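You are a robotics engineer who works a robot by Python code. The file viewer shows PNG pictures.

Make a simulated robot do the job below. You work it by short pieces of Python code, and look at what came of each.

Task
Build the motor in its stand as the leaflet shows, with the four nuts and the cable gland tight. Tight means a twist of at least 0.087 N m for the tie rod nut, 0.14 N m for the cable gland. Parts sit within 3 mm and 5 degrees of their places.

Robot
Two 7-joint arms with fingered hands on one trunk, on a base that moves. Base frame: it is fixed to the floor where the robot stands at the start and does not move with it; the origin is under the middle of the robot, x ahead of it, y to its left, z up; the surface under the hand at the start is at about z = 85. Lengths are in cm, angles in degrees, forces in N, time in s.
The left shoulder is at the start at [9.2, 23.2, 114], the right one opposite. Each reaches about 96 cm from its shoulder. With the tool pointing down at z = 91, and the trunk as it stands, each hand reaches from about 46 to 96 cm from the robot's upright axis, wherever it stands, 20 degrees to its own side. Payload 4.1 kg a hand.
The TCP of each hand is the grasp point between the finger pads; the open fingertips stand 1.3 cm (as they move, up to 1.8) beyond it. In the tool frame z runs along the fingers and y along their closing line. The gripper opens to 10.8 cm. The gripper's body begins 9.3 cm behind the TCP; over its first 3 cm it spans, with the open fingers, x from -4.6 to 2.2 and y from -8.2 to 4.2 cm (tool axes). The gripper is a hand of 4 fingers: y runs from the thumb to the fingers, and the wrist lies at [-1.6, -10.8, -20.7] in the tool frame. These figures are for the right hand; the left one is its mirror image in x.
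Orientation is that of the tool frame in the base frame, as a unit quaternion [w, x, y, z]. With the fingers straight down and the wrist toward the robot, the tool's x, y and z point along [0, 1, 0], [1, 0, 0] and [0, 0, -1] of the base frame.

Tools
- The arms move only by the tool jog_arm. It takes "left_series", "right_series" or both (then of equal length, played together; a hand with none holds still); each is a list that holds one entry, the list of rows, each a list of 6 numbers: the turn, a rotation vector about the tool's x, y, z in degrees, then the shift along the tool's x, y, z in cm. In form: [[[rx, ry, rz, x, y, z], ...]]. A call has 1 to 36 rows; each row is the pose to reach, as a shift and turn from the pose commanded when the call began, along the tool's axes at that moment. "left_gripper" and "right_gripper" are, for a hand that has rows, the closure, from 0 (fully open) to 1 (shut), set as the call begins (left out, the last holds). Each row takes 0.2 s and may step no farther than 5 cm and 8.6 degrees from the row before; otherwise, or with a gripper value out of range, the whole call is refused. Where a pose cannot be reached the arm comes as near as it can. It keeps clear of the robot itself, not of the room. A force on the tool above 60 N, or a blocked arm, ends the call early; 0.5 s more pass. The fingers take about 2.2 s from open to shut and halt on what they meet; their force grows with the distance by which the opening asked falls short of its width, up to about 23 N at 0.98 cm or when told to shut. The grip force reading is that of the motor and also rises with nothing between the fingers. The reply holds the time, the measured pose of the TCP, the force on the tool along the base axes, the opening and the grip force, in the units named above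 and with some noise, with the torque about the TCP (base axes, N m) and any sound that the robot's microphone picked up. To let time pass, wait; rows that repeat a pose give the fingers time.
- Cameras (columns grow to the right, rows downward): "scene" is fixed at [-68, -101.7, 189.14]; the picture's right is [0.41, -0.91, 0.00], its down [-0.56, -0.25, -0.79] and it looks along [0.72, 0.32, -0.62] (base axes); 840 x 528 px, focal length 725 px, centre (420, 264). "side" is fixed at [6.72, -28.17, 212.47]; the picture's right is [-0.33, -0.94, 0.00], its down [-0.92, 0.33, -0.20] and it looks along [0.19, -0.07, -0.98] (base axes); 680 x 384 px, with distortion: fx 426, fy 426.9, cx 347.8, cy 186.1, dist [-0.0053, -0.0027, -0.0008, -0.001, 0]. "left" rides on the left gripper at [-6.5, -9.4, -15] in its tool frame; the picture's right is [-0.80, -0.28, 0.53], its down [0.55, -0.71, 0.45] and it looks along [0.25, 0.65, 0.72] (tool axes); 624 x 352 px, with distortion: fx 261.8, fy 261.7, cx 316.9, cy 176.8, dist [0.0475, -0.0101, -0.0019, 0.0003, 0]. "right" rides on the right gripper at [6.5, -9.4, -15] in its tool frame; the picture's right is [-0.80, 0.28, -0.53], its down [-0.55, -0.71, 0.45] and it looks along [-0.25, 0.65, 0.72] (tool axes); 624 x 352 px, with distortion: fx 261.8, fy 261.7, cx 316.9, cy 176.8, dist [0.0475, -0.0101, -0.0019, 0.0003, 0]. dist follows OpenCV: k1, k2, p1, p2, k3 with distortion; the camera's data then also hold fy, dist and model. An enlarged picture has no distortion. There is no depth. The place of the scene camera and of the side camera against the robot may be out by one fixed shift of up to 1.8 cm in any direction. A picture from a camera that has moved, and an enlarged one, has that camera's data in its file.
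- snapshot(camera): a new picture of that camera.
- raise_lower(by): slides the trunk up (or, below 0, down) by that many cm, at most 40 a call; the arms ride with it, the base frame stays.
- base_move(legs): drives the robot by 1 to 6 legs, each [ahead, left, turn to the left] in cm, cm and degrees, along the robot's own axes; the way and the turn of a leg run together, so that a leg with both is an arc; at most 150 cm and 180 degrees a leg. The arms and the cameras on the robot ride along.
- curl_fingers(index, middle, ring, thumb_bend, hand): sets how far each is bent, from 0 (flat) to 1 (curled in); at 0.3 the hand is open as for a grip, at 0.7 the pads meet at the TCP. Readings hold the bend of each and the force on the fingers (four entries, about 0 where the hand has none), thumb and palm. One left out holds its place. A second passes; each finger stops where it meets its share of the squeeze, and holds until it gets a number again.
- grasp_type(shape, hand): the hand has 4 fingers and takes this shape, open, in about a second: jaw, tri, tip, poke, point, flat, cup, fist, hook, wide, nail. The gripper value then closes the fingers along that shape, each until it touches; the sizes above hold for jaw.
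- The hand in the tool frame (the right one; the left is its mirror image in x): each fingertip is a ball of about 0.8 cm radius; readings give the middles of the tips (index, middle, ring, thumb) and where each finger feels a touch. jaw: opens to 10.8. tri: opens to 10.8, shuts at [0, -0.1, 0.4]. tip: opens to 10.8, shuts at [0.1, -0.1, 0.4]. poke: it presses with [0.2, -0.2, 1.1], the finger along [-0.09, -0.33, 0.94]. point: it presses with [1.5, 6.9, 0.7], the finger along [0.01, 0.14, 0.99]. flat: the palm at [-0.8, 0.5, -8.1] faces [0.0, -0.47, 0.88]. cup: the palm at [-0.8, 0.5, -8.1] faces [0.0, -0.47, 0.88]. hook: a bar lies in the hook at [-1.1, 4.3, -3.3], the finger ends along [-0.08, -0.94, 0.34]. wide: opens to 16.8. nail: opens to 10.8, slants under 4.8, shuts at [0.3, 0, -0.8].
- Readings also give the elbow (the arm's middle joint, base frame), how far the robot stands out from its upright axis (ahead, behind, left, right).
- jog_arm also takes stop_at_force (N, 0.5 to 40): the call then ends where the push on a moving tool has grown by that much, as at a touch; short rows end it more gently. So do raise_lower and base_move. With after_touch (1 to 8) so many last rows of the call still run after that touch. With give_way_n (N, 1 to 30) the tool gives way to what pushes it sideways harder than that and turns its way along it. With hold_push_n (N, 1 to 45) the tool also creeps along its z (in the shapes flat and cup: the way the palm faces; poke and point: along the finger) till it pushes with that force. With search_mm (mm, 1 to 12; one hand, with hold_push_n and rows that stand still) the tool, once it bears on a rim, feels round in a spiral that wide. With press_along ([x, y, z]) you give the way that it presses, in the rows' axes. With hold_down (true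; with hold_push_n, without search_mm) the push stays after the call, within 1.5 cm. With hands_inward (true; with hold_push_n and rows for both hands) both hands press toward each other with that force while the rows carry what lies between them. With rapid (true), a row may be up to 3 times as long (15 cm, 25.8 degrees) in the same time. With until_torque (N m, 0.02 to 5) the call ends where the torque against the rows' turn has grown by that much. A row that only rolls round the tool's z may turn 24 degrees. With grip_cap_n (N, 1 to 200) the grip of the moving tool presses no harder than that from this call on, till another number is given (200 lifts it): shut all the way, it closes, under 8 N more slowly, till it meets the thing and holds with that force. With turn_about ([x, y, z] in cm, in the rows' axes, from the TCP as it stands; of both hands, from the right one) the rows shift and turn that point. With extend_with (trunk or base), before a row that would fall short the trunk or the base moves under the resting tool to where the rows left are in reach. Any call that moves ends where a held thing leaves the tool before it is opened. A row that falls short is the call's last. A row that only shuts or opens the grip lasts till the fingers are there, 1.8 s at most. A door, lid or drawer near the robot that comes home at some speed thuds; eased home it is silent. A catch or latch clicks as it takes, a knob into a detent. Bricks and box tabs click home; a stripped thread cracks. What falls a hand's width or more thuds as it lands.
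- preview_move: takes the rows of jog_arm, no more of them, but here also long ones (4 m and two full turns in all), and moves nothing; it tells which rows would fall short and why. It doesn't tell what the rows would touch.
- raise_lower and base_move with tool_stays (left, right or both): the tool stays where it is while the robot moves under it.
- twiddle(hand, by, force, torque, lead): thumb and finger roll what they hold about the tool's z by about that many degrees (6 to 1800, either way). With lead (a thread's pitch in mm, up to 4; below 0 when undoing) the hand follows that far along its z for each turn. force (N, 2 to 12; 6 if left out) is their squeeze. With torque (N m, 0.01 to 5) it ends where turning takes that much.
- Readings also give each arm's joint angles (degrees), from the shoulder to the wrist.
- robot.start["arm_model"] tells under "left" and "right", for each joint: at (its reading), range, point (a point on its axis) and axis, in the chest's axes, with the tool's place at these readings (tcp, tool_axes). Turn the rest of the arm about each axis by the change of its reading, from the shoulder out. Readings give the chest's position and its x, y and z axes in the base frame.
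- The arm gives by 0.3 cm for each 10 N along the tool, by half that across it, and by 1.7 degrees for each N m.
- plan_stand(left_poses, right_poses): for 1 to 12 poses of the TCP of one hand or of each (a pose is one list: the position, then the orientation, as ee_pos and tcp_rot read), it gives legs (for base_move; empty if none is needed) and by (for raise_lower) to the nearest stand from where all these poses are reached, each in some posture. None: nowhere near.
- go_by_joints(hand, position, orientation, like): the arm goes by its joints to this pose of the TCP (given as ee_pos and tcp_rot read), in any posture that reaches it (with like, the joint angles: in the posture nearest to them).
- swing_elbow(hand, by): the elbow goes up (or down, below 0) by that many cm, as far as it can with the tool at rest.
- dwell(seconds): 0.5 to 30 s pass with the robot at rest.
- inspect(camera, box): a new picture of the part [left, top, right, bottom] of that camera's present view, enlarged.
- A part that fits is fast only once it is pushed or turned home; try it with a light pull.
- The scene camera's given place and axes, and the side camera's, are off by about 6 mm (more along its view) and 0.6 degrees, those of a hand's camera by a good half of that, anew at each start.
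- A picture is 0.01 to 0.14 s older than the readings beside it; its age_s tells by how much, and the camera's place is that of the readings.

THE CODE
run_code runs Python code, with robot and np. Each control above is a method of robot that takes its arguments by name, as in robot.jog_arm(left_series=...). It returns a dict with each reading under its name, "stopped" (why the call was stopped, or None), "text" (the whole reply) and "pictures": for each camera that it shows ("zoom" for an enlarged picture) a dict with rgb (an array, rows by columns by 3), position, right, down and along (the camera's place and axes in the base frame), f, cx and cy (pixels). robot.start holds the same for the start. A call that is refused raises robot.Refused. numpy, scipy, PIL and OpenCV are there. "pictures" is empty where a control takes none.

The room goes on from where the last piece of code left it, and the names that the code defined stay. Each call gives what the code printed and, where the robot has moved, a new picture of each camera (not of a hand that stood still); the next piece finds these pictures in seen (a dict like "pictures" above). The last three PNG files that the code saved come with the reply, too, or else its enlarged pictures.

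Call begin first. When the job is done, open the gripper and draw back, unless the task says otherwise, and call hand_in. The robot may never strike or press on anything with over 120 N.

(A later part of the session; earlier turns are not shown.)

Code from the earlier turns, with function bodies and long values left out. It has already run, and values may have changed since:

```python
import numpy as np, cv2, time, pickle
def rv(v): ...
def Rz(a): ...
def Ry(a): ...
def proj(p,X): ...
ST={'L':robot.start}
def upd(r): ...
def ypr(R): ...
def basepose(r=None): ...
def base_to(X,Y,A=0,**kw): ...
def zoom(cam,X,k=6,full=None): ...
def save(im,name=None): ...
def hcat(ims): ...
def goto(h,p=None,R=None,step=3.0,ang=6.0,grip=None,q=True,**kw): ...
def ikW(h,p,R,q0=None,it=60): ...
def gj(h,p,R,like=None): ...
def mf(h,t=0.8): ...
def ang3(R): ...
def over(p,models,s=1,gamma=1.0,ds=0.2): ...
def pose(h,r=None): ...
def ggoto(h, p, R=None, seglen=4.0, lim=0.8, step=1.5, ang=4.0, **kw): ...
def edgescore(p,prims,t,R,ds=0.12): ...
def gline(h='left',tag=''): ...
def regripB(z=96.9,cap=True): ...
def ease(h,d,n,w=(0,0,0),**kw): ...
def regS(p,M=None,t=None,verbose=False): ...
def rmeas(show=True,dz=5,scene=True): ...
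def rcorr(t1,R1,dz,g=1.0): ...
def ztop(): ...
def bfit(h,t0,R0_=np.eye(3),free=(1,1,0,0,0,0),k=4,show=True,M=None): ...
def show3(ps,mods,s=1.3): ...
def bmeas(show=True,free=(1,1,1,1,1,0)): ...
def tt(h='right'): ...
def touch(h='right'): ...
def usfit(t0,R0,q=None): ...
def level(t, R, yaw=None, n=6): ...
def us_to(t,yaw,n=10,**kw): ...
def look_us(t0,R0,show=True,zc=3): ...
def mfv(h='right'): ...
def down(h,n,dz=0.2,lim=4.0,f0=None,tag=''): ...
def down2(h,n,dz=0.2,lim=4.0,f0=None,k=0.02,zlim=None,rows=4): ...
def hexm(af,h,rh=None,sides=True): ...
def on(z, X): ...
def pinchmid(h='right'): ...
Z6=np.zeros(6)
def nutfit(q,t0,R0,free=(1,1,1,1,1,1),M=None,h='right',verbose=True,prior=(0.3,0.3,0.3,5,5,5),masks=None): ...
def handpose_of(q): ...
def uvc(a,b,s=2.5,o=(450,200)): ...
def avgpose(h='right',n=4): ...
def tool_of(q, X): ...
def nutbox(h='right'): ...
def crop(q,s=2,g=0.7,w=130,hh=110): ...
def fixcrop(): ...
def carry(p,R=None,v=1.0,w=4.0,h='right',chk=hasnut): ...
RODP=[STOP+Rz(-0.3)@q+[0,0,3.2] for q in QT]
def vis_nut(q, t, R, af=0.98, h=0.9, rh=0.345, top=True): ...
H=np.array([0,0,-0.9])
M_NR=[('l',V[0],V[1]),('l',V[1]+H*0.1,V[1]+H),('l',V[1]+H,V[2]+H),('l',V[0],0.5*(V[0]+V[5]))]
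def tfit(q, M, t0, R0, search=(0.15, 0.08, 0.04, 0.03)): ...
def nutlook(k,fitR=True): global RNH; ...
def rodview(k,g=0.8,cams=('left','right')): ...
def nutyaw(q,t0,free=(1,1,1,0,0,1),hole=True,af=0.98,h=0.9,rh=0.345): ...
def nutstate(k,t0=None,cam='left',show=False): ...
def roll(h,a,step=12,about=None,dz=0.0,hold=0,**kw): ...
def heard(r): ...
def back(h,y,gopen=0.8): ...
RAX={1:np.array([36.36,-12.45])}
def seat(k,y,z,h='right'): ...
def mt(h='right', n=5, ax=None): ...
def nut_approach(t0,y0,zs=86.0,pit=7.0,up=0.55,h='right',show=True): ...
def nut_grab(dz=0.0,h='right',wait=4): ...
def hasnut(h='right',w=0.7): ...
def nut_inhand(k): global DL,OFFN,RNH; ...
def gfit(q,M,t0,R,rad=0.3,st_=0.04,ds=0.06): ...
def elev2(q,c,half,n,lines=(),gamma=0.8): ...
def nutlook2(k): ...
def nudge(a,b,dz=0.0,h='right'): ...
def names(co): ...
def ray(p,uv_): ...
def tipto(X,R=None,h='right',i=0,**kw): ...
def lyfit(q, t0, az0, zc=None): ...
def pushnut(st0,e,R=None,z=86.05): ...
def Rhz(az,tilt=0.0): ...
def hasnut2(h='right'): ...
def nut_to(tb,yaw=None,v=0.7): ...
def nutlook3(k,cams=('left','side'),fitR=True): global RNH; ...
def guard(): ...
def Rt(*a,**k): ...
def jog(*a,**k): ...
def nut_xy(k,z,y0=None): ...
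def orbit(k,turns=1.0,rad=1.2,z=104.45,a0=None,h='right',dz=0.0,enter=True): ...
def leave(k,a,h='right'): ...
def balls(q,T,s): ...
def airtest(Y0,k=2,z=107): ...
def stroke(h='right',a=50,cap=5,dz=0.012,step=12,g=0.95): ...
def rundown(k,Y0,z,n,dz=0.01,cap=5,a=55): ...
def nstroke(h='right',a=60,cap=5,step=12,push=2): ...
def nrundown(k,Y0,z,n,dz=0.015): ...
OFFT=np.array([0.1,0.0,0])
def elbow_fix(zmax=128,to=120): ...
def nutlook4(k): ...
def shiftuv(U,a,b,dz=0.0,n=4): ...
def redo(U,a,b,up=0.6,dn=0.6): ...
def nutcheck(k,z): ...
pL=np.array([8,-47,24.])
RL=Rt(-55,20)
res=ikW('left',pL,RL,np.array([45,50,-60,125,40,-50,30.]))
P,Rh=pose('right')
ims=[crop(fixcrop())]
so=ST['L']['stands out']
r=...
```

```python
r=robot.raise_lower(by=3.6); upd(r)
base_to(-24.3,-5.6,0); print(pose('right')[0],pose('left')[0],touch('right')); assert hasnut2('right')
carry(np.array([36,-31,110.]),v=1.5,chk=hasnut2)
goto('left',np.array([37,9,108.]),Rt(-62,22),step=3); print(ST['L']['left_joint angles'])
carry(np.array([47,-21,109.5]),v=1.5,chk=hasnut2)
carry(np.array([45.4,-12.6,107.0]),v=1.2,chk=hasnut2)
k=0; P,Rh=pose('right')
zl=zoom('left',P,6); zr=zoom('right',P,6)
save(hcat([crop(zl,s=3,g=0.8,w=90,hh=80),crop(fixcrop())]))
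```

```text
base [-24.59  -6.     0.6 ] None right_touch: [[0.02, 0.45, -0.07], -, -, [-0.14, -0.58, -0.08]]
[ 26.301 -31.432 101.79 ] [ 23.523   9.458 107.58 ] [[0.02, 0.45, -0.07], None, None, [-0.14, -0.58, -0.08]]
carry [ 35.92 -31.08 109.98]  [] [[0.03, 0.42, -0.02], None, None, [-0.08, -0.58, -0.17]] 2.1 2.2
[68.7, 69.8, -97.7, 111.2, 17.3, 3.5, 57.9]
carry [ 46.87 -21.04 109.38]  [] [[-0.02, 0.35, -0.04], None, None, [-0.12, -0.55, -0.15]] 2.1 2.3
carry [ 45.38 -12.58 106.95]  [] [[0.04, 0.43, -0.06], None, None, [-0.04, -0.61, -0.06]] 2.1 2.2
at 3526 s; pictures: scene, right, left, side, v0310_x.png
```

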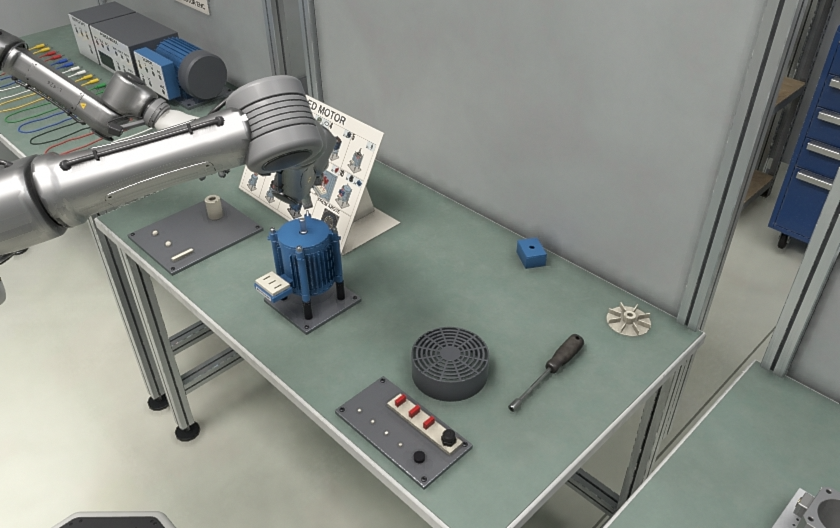

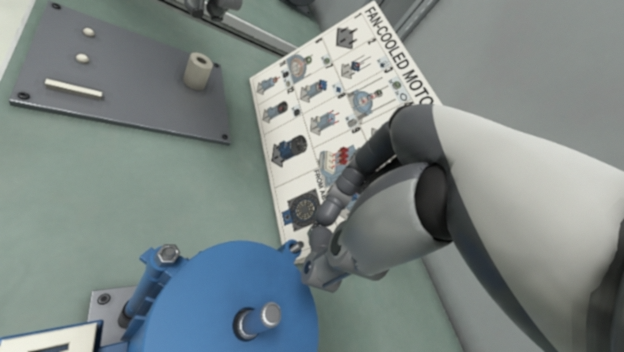

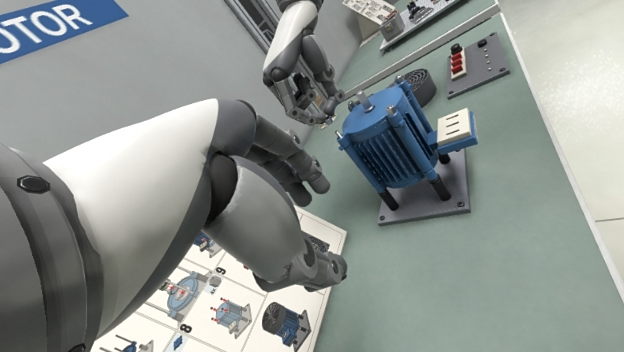

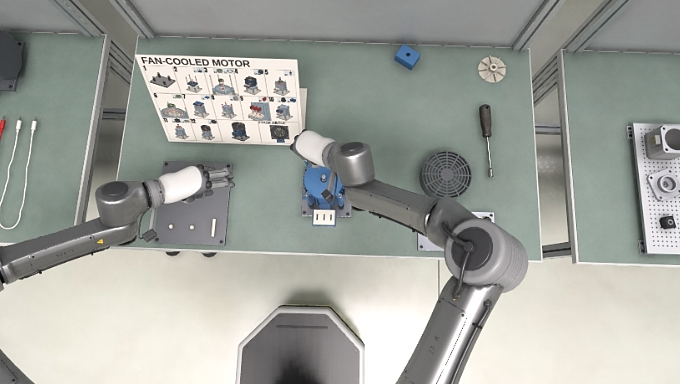

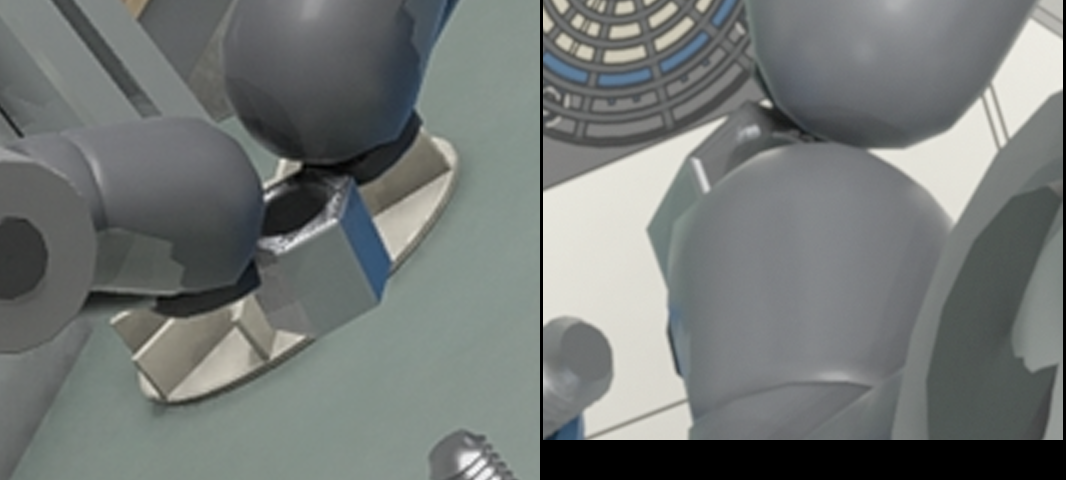

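```python
mf('right',0.5); P,Rh=pose('right'); zl=zoom('left',P,6); zr=zoom('right',P,6)
from scipy.optimize import minimize
best=[]
R_0=Rh@Rt(56.5,7).T@Rz(56.5)
for dyaw in (-10,-5,0,5):
  for rol in (0,6,12,18):
    Rc=Rh@Ry(-rol)@Rh.T@Rz(dyaw)@R_0
    t=P+Rh@np.array([0.3,-0.1,-0.15])
    tr=gfit(zr,M_NR,t,Rc,rad=0.15,st_=0.03)
    Mv=vis_nut(zl,t,Rc)+[('c',np.zeros(3),0.345)]
    tl=gfit(zl,Mv,t,Rc,rad=0.35,st_=0.05)
    best.append((edgescore(zr,M_NR,tr,Rc,0.04),edgescore(zl,Mv,tl,Rc,0.04),dyaw,rol,tr,tl,Rc))
    print(dyaw,rol,np.round(ang3(Rc),1),np.round(best[-1][:2],2),np.round(tool_of(zr,tr),2))
```

```text
-10 0 [46.6  0.1 -0.1] [3.45 4.06] [ 0.11 -0.23 -0.13]
-10 6 [46.  -4.9  3.2] [4.15 4.14] [ 0.18 -0.01 -0.24]
-10 12 [45.4 -9.8  6.5] [4.92 4.06] [ 0.23 -0.13 -0.15]
-10 18 [ 45.  -14.6   9.9] [5.2  4.04] [ 0.28 -0.18 -0.09]
-5 0 [51.6  0.1 -0.1] [3.83 4.13] [ 0.28  0.02 -0.21]
-5 6 [50.9 -4.9  3.2] [3.78 4.28] [ 0.23 -0.11 -0.16]
-5 12 [50.3 -9.8  6.5] [5.05 4.2 ] [ 0.24 -0.12 -0.14]
-5 18 [ 49.7 -14.6   9.9] [5.58 4.4 ] [ 0.29 -0.17 -0.09]
0 0 [56.6  0.1 -0.1] [3.99 4.05] [ 0.3   0.02 -0.21]
0 6 [55.9 -4.9  3.2] [4.05 4.35] [ 0.17 -0.18 -0.14]
0 12 [55.2 -9.7  6.6] [5.29 4.31] [ 0.25 -0.13 -0.13]
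0 18 [ 54.5 -14.6   9.9] [6.44 4.5 ] [ 0.29 -0.16 -0.1 ]
5 0 [61.6  0.1 -0.1] [3.71 4.18] [ 0.12 -0.19 -0.15]
5 6 [60.9 -4.9  3.2] [4.37 4.38] [ 0.18 -0.17 -0.15]
5 12 [60.1 -9.7  6.6] [5.51 4.42] [ 0.26 -0.11 -0.14]
5 18 [ 59.2 -14.6   9.9] [6.62 4.76] [ 0.3  -0.15 -0.1 ]
at 3526 s; pictures: scene, side, 5802_zoom.png, 5804_zoom.png
```

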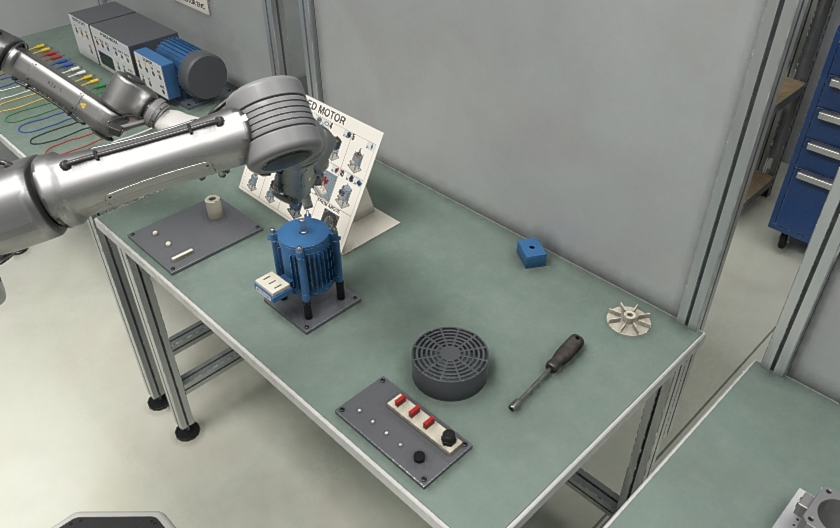

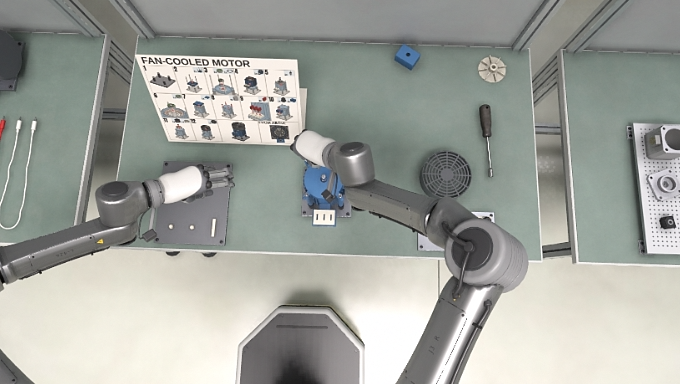

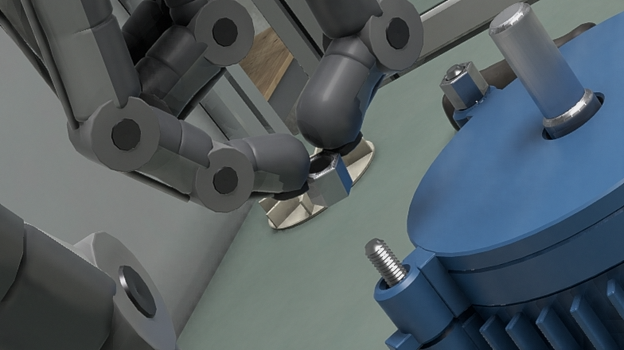

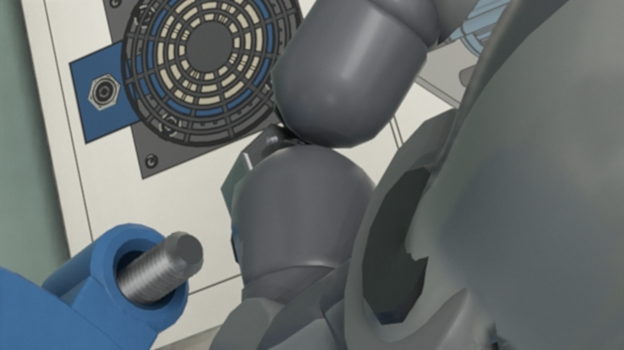

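```python
def jointfit(zl,zr,tl,tr,Rc,wl=1.0):
    def bas(q,t):
        d=t-q['position']; d/=np.linalg.norm(d); a=np.cross(d,[0,0,1.]); a/=np.linalg.norm(a); return np.c_[a,np.cross(a,d)]
    Bl,Br=bas(zl,tl),bas(zr,tr); Mv=vis_nut(zl,tl,Rc)+[('c',np.zeros(3),0.345)]
    def un(x): return tl+Bl@x[3:5]*0.01,tr+Br@x[5:7]*0.01,rv(x[:3])@Rc
    def f(x):
        a,b,R=un(x); return -(wl*edgescore(zl,Mv,a,R,0.04)+edgescore(zr,M_NR,b,R,0.04))
    x=np.zeros(7)
    for s in (4,2):
        r=minimize(f,x,method='Nelder-Mead',options=dict(initial_simplex=np.vstack([x,x+s*np.eye(7)]),maxfev=700,xatol=0.1,fatol=0.005)); x=r.x
    return (*un(x),-r.fun,Mv)
out=[]
for b in sorted(best,key=lambda b:-b[0]-b[1])[:3]:
    o=jointfit(zl,zr,b[5],b[4],b[6],2.0); out.append(o); print(round(o[3],2),np.round(ang3(o[2]),1),np.round(tool_of(zr,o[1]),2),np.round(o[0]-o[1],2))
tl,tr,Rj,sc,Mv=max(out,key=lambda o:o[3])
def ovc(q,M,t,R,s=3,w=300):
    im=over(q,[(M,t,R)],ds=0.04,s=s); u=proj(q,t+R@H/2)*s; return im[max(0,int(u[1])-w):int(u[1])+w,max(0,int(u[0])-w):int(u[0])+w]
save(hcat([ovc(zl,Mv,tl,Rj,5),ovc(zr,M_NR,tr,Rj,3)]))
```

```text
17.56 [ 62.  -16.8   5.8] [ 0.29 -0.17 -0.09] [ 0.05 -0.05  0.06]
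17.56 [ 62.  -16.8   5.8] [ 0.29 -0.17 -0.09] [ 0.05 -0.05  0.06]
17.56 [ 62.1 -16.8   5.7] [ 0.29 -0.17 -0.09] [ 0.05 -0.05  0.06]
at 3526 s; pictures: v0311_x.png
```

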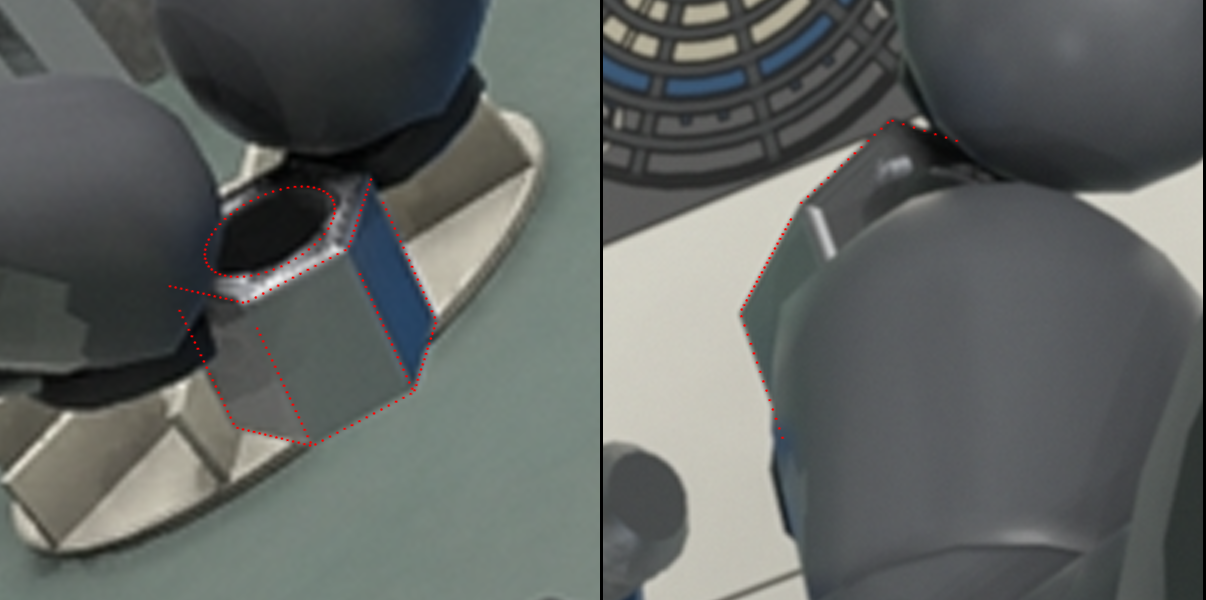

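```python
OFFN=tool_of(zr,tr); RNH=Rh.T@Rj; DL=tl-tr
nut_to(RODP[k]+[0,0,1.2],yaw=68,v=0.6)
ease('right',[0,0,-0.7],5,ok=True); mf('right',0.5); print(ypr(pose('right')[1]),touch('right'))
def nutlook5(k):
    global OFFN,RNH,DL
    P,Rh=pose('right'); t=P+Rh@OFFN; R=Rh@RNH
    zl=zoom('left',RODP[k]+[0,0,0.3],6); zr=zoom('right',RODP[k]+[0,0,-0.3],6)
    Mv=vis_nut(zl,t,R)+[('c',np.zeros(3),0.345)]
    tl=gfit(zl,Mv,t+DL,R,rad=0.3,st_=0.05); tr=gfit(zr,M_NR,t,R,rad=0.08,st_=0.02)
    tl,tr,R_,sc,Mv=jointfit(zl,zr,tl,tr,R,2.0); ims=[]; U=[]
    OFFN=tool_of(zr,tr); RNH=Rh.T@R_; DL=tl-tr
    for q,tn_ in ((zl,tl),(zr,tr)):
        bot=tn_+R_@H; d=q['position']-bot; d[2]=0; d/=np.linalg.norm(d); l=np.cross(d,[0,0,1.])
        L=[(bot+s*l,bot+s*l+[0,0,-2.0],(255,0,0)) for s in (-0.29,0.29)]
        L+=[(tn_+R_@m[1],tn_+R_@m[2],(0,255,0)) for m in (Mv if q is zl else M_NR) if m[0]=='l']
        im,u=elev2(q,bot+[0,0,-0.4],1.5,600,L); ims.append(im); U.append(u[:2])
    print('nut ang',np.round(ang3(R_),1),'score',round(sc,1),'OFFN',np.round(OFFN,2),'bottom z by hand',round((t+R@H)[2],2),'hand',np.round(P,2),'picture right =',np.round(U,2))
    save(hcat(ims)); return np.array(U)
U=nutlook5(k)
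```

```text
carry [ 45.61 -12.39 106.62]  [] [[0.05, 0.38, 0.04], None, None, [0.25, -0.59, -0.06]] 2.6 2.5
[61.614  2.333 17.28 ] [[0.18, 0.47, 0.02], None, None, [0.02, -0.6, -0.09]]
nut ang [71.9 -3.1 -1. ] score 14.8 OFFN [ 0.4  -0.2  -0.05] bottom z by hand 105.22 hand [ 45.49 -12.39 105.95] picture right = [[-0.83 -0.55]
 [ 0.78 -0.63]]
at 3530 s; pictures: scene, right, side, v0312_x.png
```

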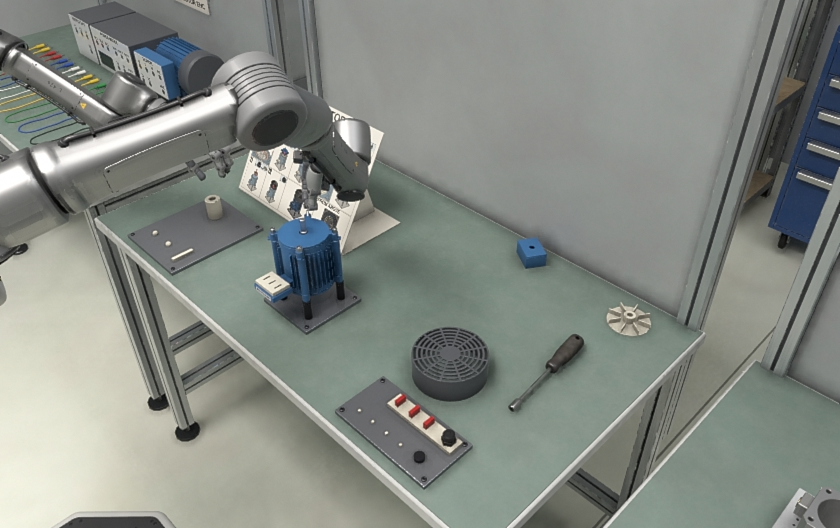

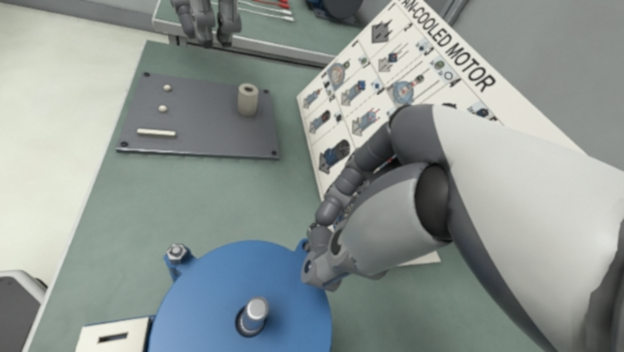

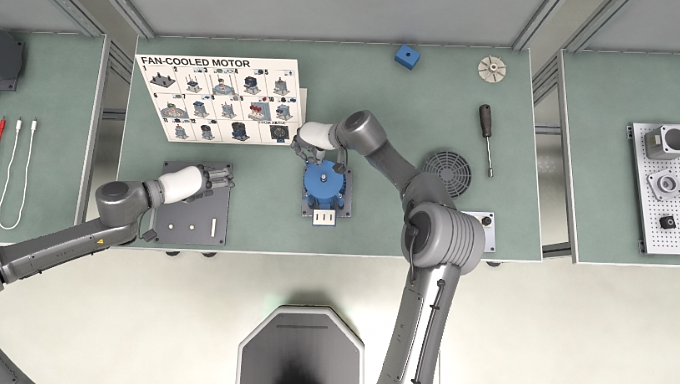

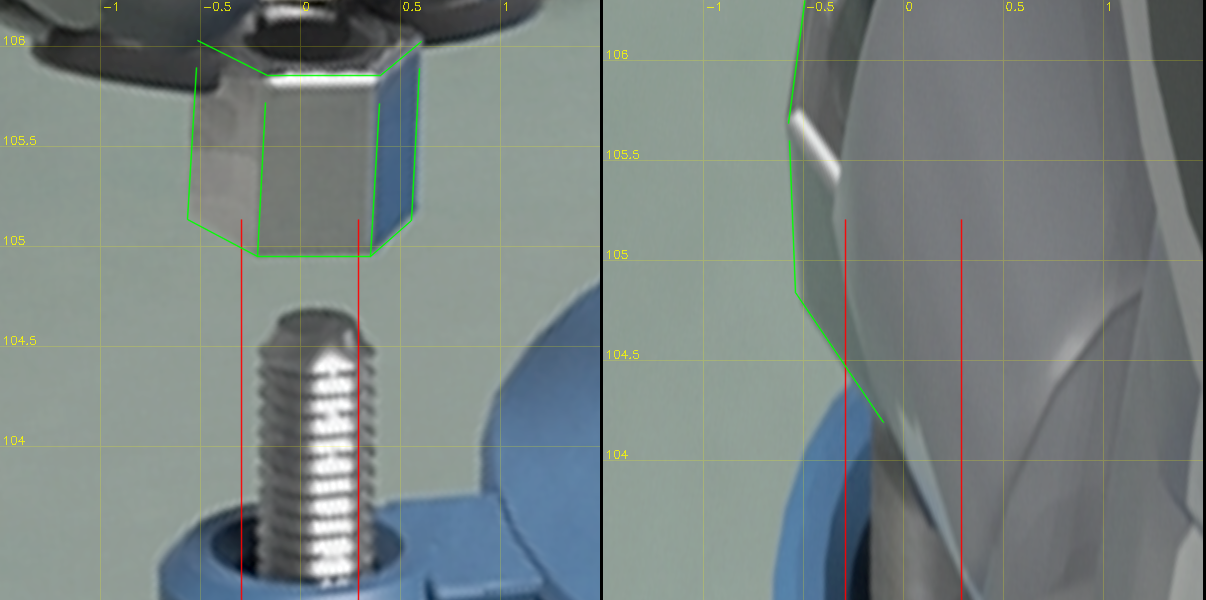

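```python
def redo(U,a,b,up=0.6,dn=0.6,wait=True):
    d=np.r_[np.linalg.solve(U,[a,b]),up]; P0=pose('right')[0]
    ease('right',d,3,ok=True); r=ease('right',[0,0,-dn],4,ok=True)
    if wait: mf('right',0.5)
    print('cmd',np.round(d,2),'got',np.round(pose('right')[0]-P0,2),touch('right'),heard(r))
redo(U,0.08,0.13,0.35,0.65)
U=nutlook5(k)
```

```text
cmd [ 0.02 -0.18  0.35] got [ 0.21 -0.21 -0.39] [[0.06, 0.39, 0.14], None, None, [0.0, -0.62, -0.14]] []
nut ang [72.4 -1.7  3.2] score 14.8 OFFN [ 0.4  -0.17 -0.05] bottom z by hand 104.82 hand [ 45.7  -12.6  105.56] picture right = [[-0.83 -0.55]
 [ 0.78 -0.63]]
at 3533 s; pictures: scene, right, side, v0313_x.png
```

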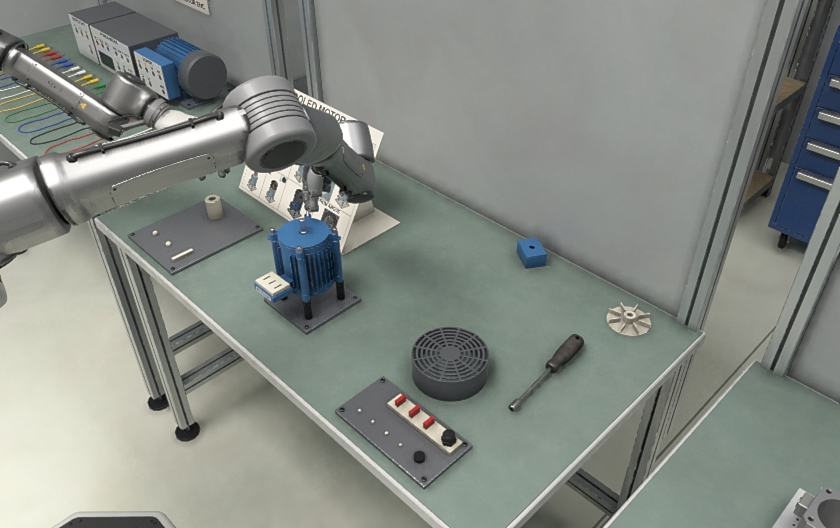

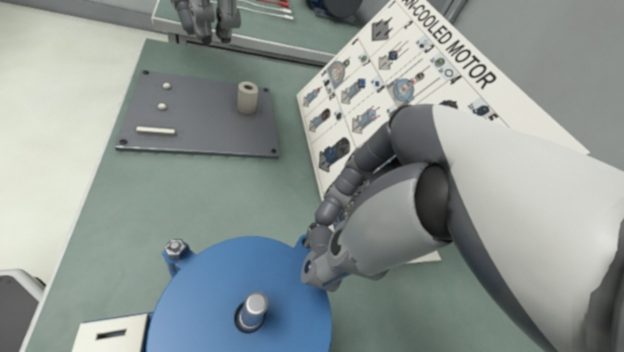

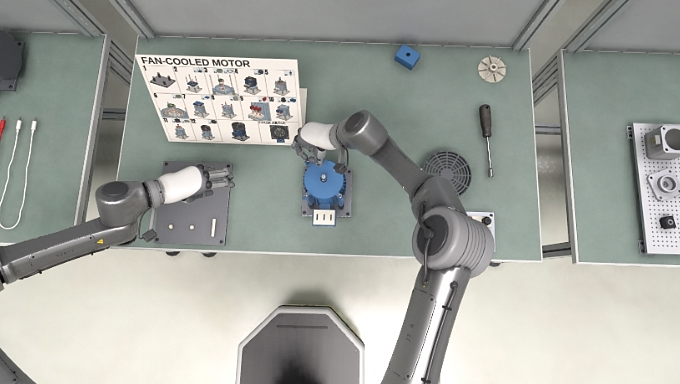

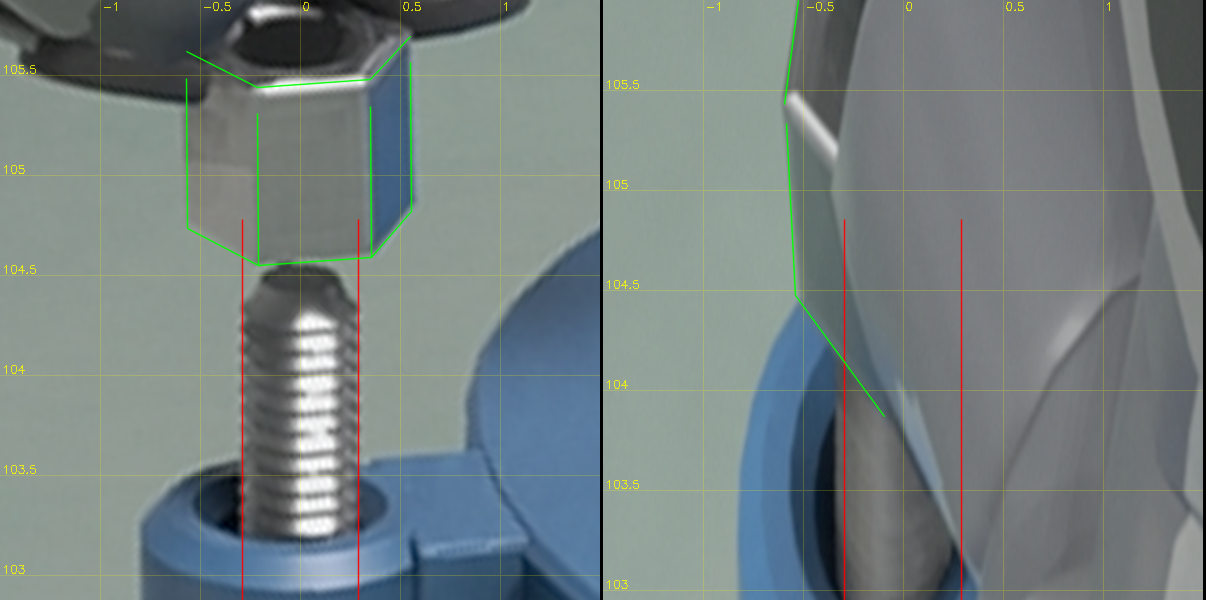

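```python
P0=pose('right')[0]
r=ease('right',[-0.02,0.02,-0.85],6,ok=True); mf('right',0.5); print(np.round(pose('right')[0]-P0,2),touch('right'),heard(r),r['stopped']); gline('right')
U=nutlook5(k)
```

```text
[-0.03  0.03 -0.56] [[0.06, 0.39, 0.14], None, None, [0.0, -0.62, -0.14]] [] stopped in row 5 (right hand): the held thing left the tool; the commanded pose is now the measured one
 Ftool [-0.3  0.1 -0.2] [0.0, 0.0, 0.0, 0.0, 0.0, 0.0] [[0.2, 0.53, -0.87], [-0.87, -0.33, -5.81], [0.25, -0.81, -0.98]] g 4.1 
nut ang [76.7 -2.1 -1.1] score 14.1 OFFN [ 0.24 -0.12 -0.11] bottom z by hand 104.26 hand [ 45.67 -12.57 105.  ] picture right = [[-0.83 -0.55]
 [ 0.77 -0.64]]
at 3535 s; pictures: scene, right, side, v0314_x.png
```

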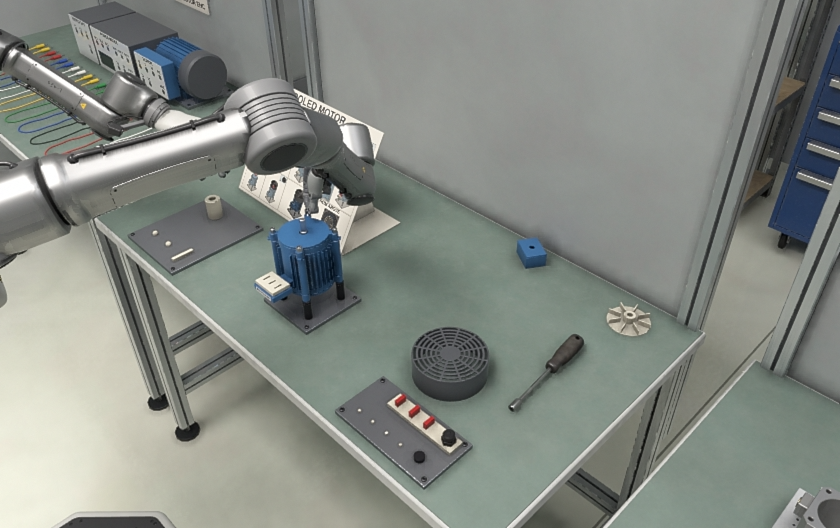

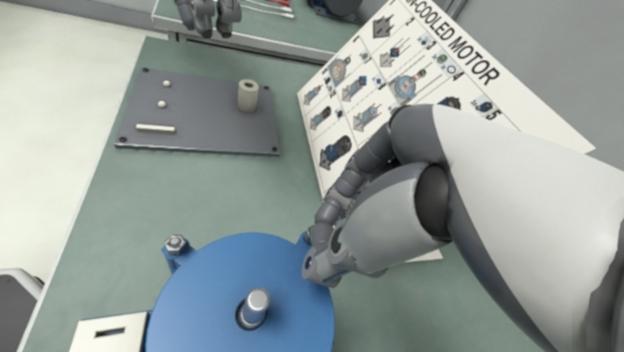

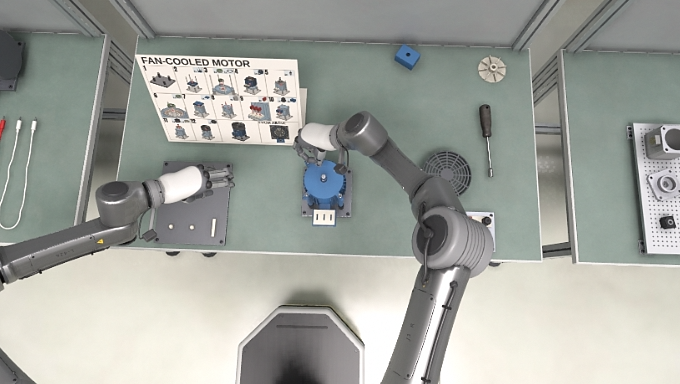

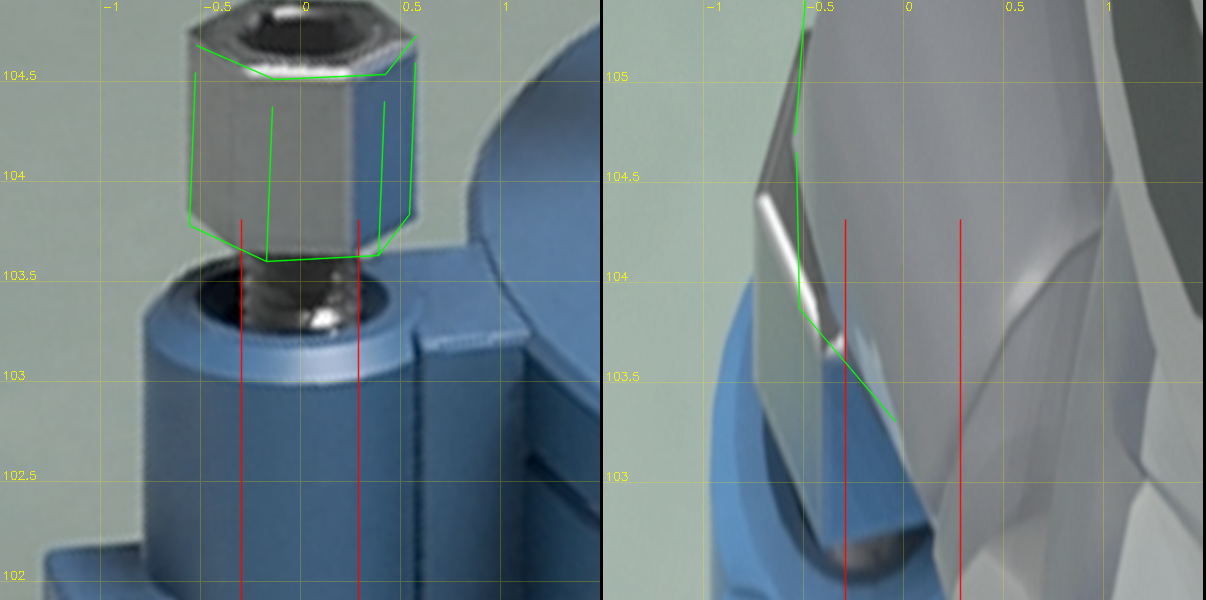

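```python
ease('right',[0,0,2.0],4,ok=True); jog('right',[Z6]*3,grip=0.86,ok=True)
Rg=Rt(75); goto('right',np.r_[RODP[0][:2],108.0],Rg,step=1,ang=4)
print(ST['L']['right_joint angles'],ST['L']['right_elbow']); elbow_fix()
goto('right',np.r_[RODP[0][:2],106.6]-Rg@OFFT,Rg,step=1); mf('right',0.5)
t,y=nut_xy(0,104.75); RAX[0]=t[:2]
q=zoom('right',t,6); sc,t2,y2,Mv,R=nutyaw(q,t,free=(1,1,0,0,0,1),hole=False,af=1.0); save(hcat([over(q,[(Mv,t2,R)],ds=0.05,s=1),zoom('left',RODP[0]+[-2,-2,1],5)['rgb']]))
print(ST['L']['right_joint angles'],ST['L']['right_elbow'])
```

```text
[100.4, 42.2, -131.3, 80.0, 4.1, 26.5, 90.6] [4.45, -45.48, 147.03]
elbow 147.03 -> 137.08
nut 0 [ 45.23 -12.48 104.75] 58.8
[82.6, 46.3, -95.5, 70.4, -46.7, 41.4, 123.6] [2.08, -49.48, 135.9]
at 3543 s; pictures: scene, right, side, v0315_x.png
```

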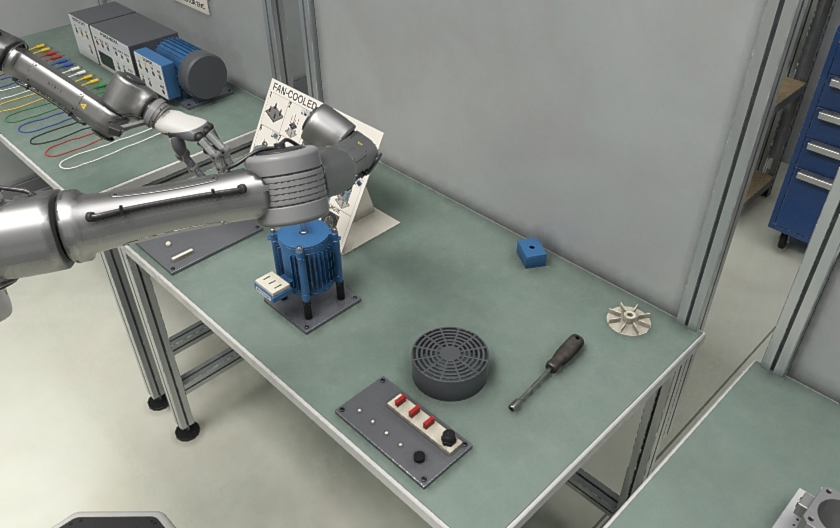

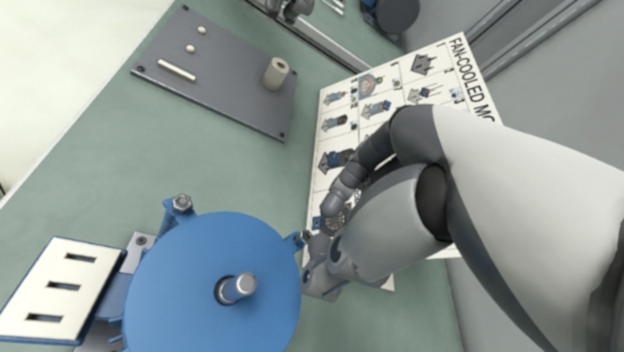

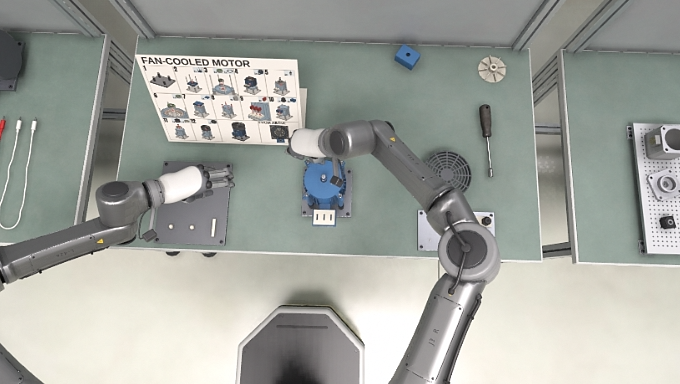

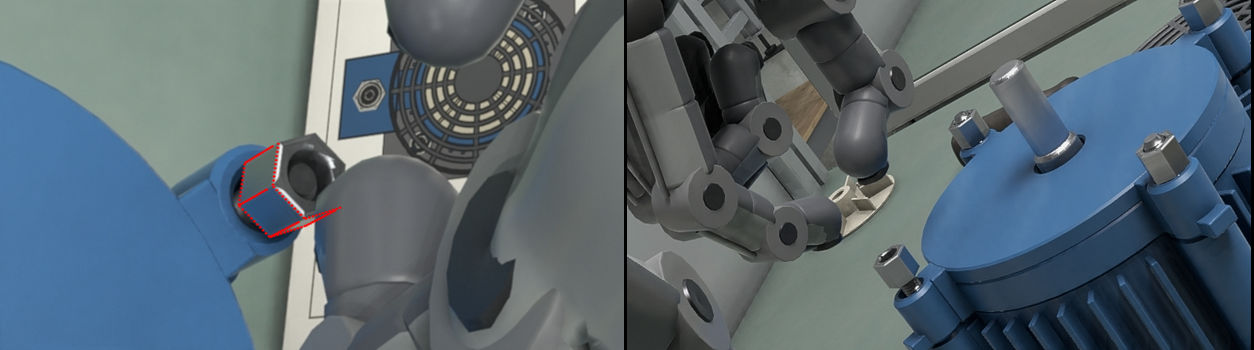

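```python
goto('right',np.array([43,-16,114.]),Rt(75),step=2); goto('right',np.array([33,-34,118.]),Rt(75),step=3)
p_=np.array([33,-34,118.]); res=ikW('right',p_,Rt(90),np.array([35,45,-40,105,75,-60,-20.])); print(np.round(res[0]),res[2])
gj('right',p_,Rt(90),like=res[0])
ggoto('right',np.r_[RAX[0],110],Rt(100)); print(ST['L']['right_joint angles'],ST['L']['right_elbow'])
goto('right',np.r_[RAX[0],107],Rt(117)); print(ST['L']['right_joint angles'],ST['L']['right_elbow'],pose('right')[0],ypr(pose('right')[1]))
t,y=nut_xy(0,104.75)
```

```text
[ 58.  76. -44. 108. 119. -74. -46.] 36.02144507508525
R p [ 32.89 -33.97 117.96] ypr [90.   0.  -0.1] F [ 0.6  0.3 -0.3] T [ 0.02 -0.02  0.  ] w 1.54 g 0.1 stop: None
   tips [[0.27, 1.5, -0.7], [-0.82, -0.46, -5.2], [-2.66, -0.77, -6.12], [0.11, -1.57, -0.97]] ff [0.0, 0.1, 0.0, 0.1, 0.0, 0.0] bend [0.71, 0.93, 0.95, 0.3] q [58.0, 75.7, -42.6, 109.0, 118.7, -74.2, -45.4] elb [  4.9 -62.5 135.1]

R p [ 45.3  -12.43 110.05] ypr [99.7 -0.   0.2] F [-0.4  0.   0. ] T [-0.02 -0.01  0.03] w 1.54 g 0.0 stop: None
right {'leafA': 23.9, 'leafH': 19.6, 'wall': 36.8, 'table': 31.6, 'motor': 15.4, 'rotor': 50.9, 'cover': 35.6} elb [ 20.5 -42.8 128.8]
[70.8, 38.1, -53.6, 78.5, 104.6, -76.0, -50.3] [3.78, -47.3, 128.84]
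[71.7, 31.7, -53.2, 66.4, 107.5, -86.3, -71.7] [6.15, -43.65, 127.62] [ 45.489 -12.466 106.92 ] [117.074   0.211  -0.355]
nut 0 [ 45.37 -12.58 104.75] 55.3
at 3560 s; pictures: scene, right, side, 5854_zoom.png
```

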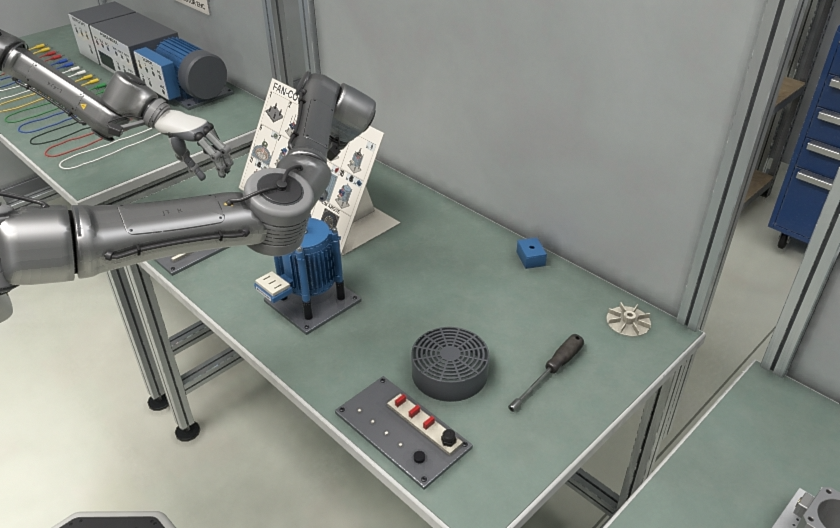

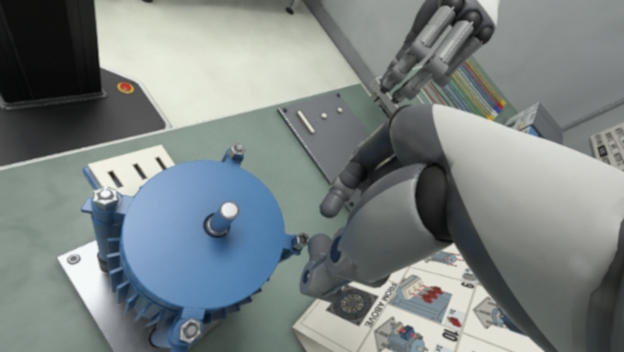

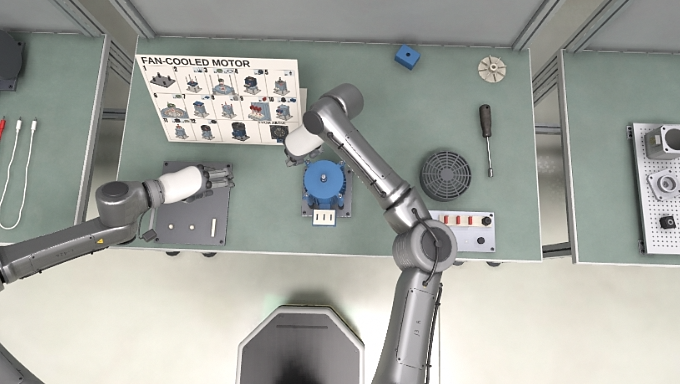

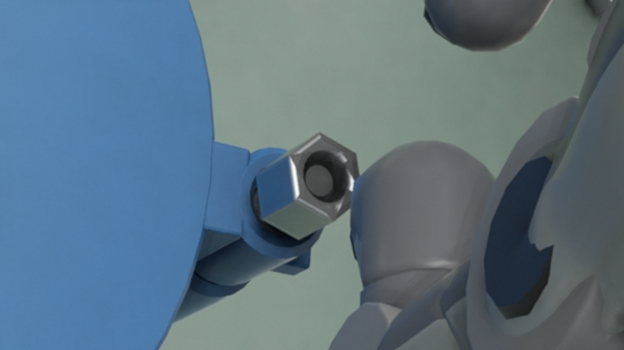

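```python
RAX[0]=np.array([45.3,-12.53])
def nutcheck(k,z,yaw=90):
    ease('right',[0,0,1.6],4,ok=True); elbow_fix()
    Rg=Rt(yaw); goto('right',np.r_[RODP[k][:2],106.6]-Rg@OFFT,Rg,step=1); mf('right',0.5)
    t,y=nut_xy(k,z)
    q=zoom('right',t,6); sc,t2,y2,Mv,R=nutyaw(q,t,free=(1,1,0,0,0,1),hole=False,af=1.0)
    a=over(q,[(Mv,t2,R)],ds=0.05,s=1.3); u=proj(q,t2)*1.3
    zl=zoom('left',RODP[k],6); b,_=elev2(zl,RODP[k]+[0,0,-0.5],1.2,450)
    save(hcat([a[:450,max(0,int(u[0])-250):int(u[0])+250],b])); return t,y
nrundown(0,116,104.52,8)
t,y=nutcheck(0,104.63)
```

```text
116->56 w 0.13 0.21 F0 [-0.   0.6 -1.5] F [-0.4  3.  -2.6] Tz 0.03 z 104.56 104.50 8.2 4.8 ([-0.01, 0.5, -0.12], [-0.2, -0.49, -0.02])  []
116->56 w 0.19 0.14 F0 [ 0.1  0.3 -0.9] F [ 0.7  2.1 -2.3] Tz 0.02 z 104.50 104.54 7.3 4.9 ([-0.12, 0.54, 0.0], [0.06, -0.53, -0.06])  []
116->56 w 0.33 0.14 F0 [-0.  -0.2 -0.7] F [-1.7  0.9 -3.1] Tz 0.04 z 104.45 104.46 4.8 5.2 ([0.02, 0.65, -0.12], [0.01, -0.38, -0.06])  []
116->56 w 0.22 0.34 F0 [-0.1 -0.4 -1.1] F [-2.5  1.6 -2.5] Tz 0.00 z 104.46 104.41 6.5 4.5 ([-0.09, 0.46, -0.13], [-0.01, -0.59, -0.12])  []
116->56 w 0.15 0.14 F0 [-0.2  0.2 -1.4] F [ 0.1  1.1 -2.1] Tz -0.01 z 104.43 104.44 6.6 5.0 ([-0.1, 0.59, -0.04], [0.03, -0.44, -0.07])  []
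116->56 w 0.21 0.15 F0 [-0.3 -0.2 -1.1] F [-2.3  0.8 -3.3] Tz 0.01 z 104.41 104.37 6.3 4.7 ([0.08, 0.61, -0.13], [0.16, -0.45, 0.07])  []
116->56 w 0.11 0.04 F0 [-0.3 -0.7 -1.4] F [-3.   0.2 -2. ] Tz 0.01 z 104.34 104.38 5.6 5.1 ([0.01, 0.53, 0.0], [0.07, -0.52, -0.04])  []
116->56 w 0.0 0.0 F0 [-0.2  1.9 -0.1] F [-0.3  0.5 -2.5] Tz -0.01 z 104.57 104.57 0.1 0.1 ([-0.01, 0.34, -0.25], None)  []
nut 0 [ 45.39 -12.43 104.63] 1.0
at 3627 s; pictures: scene, right, side, v0316_x.png
```

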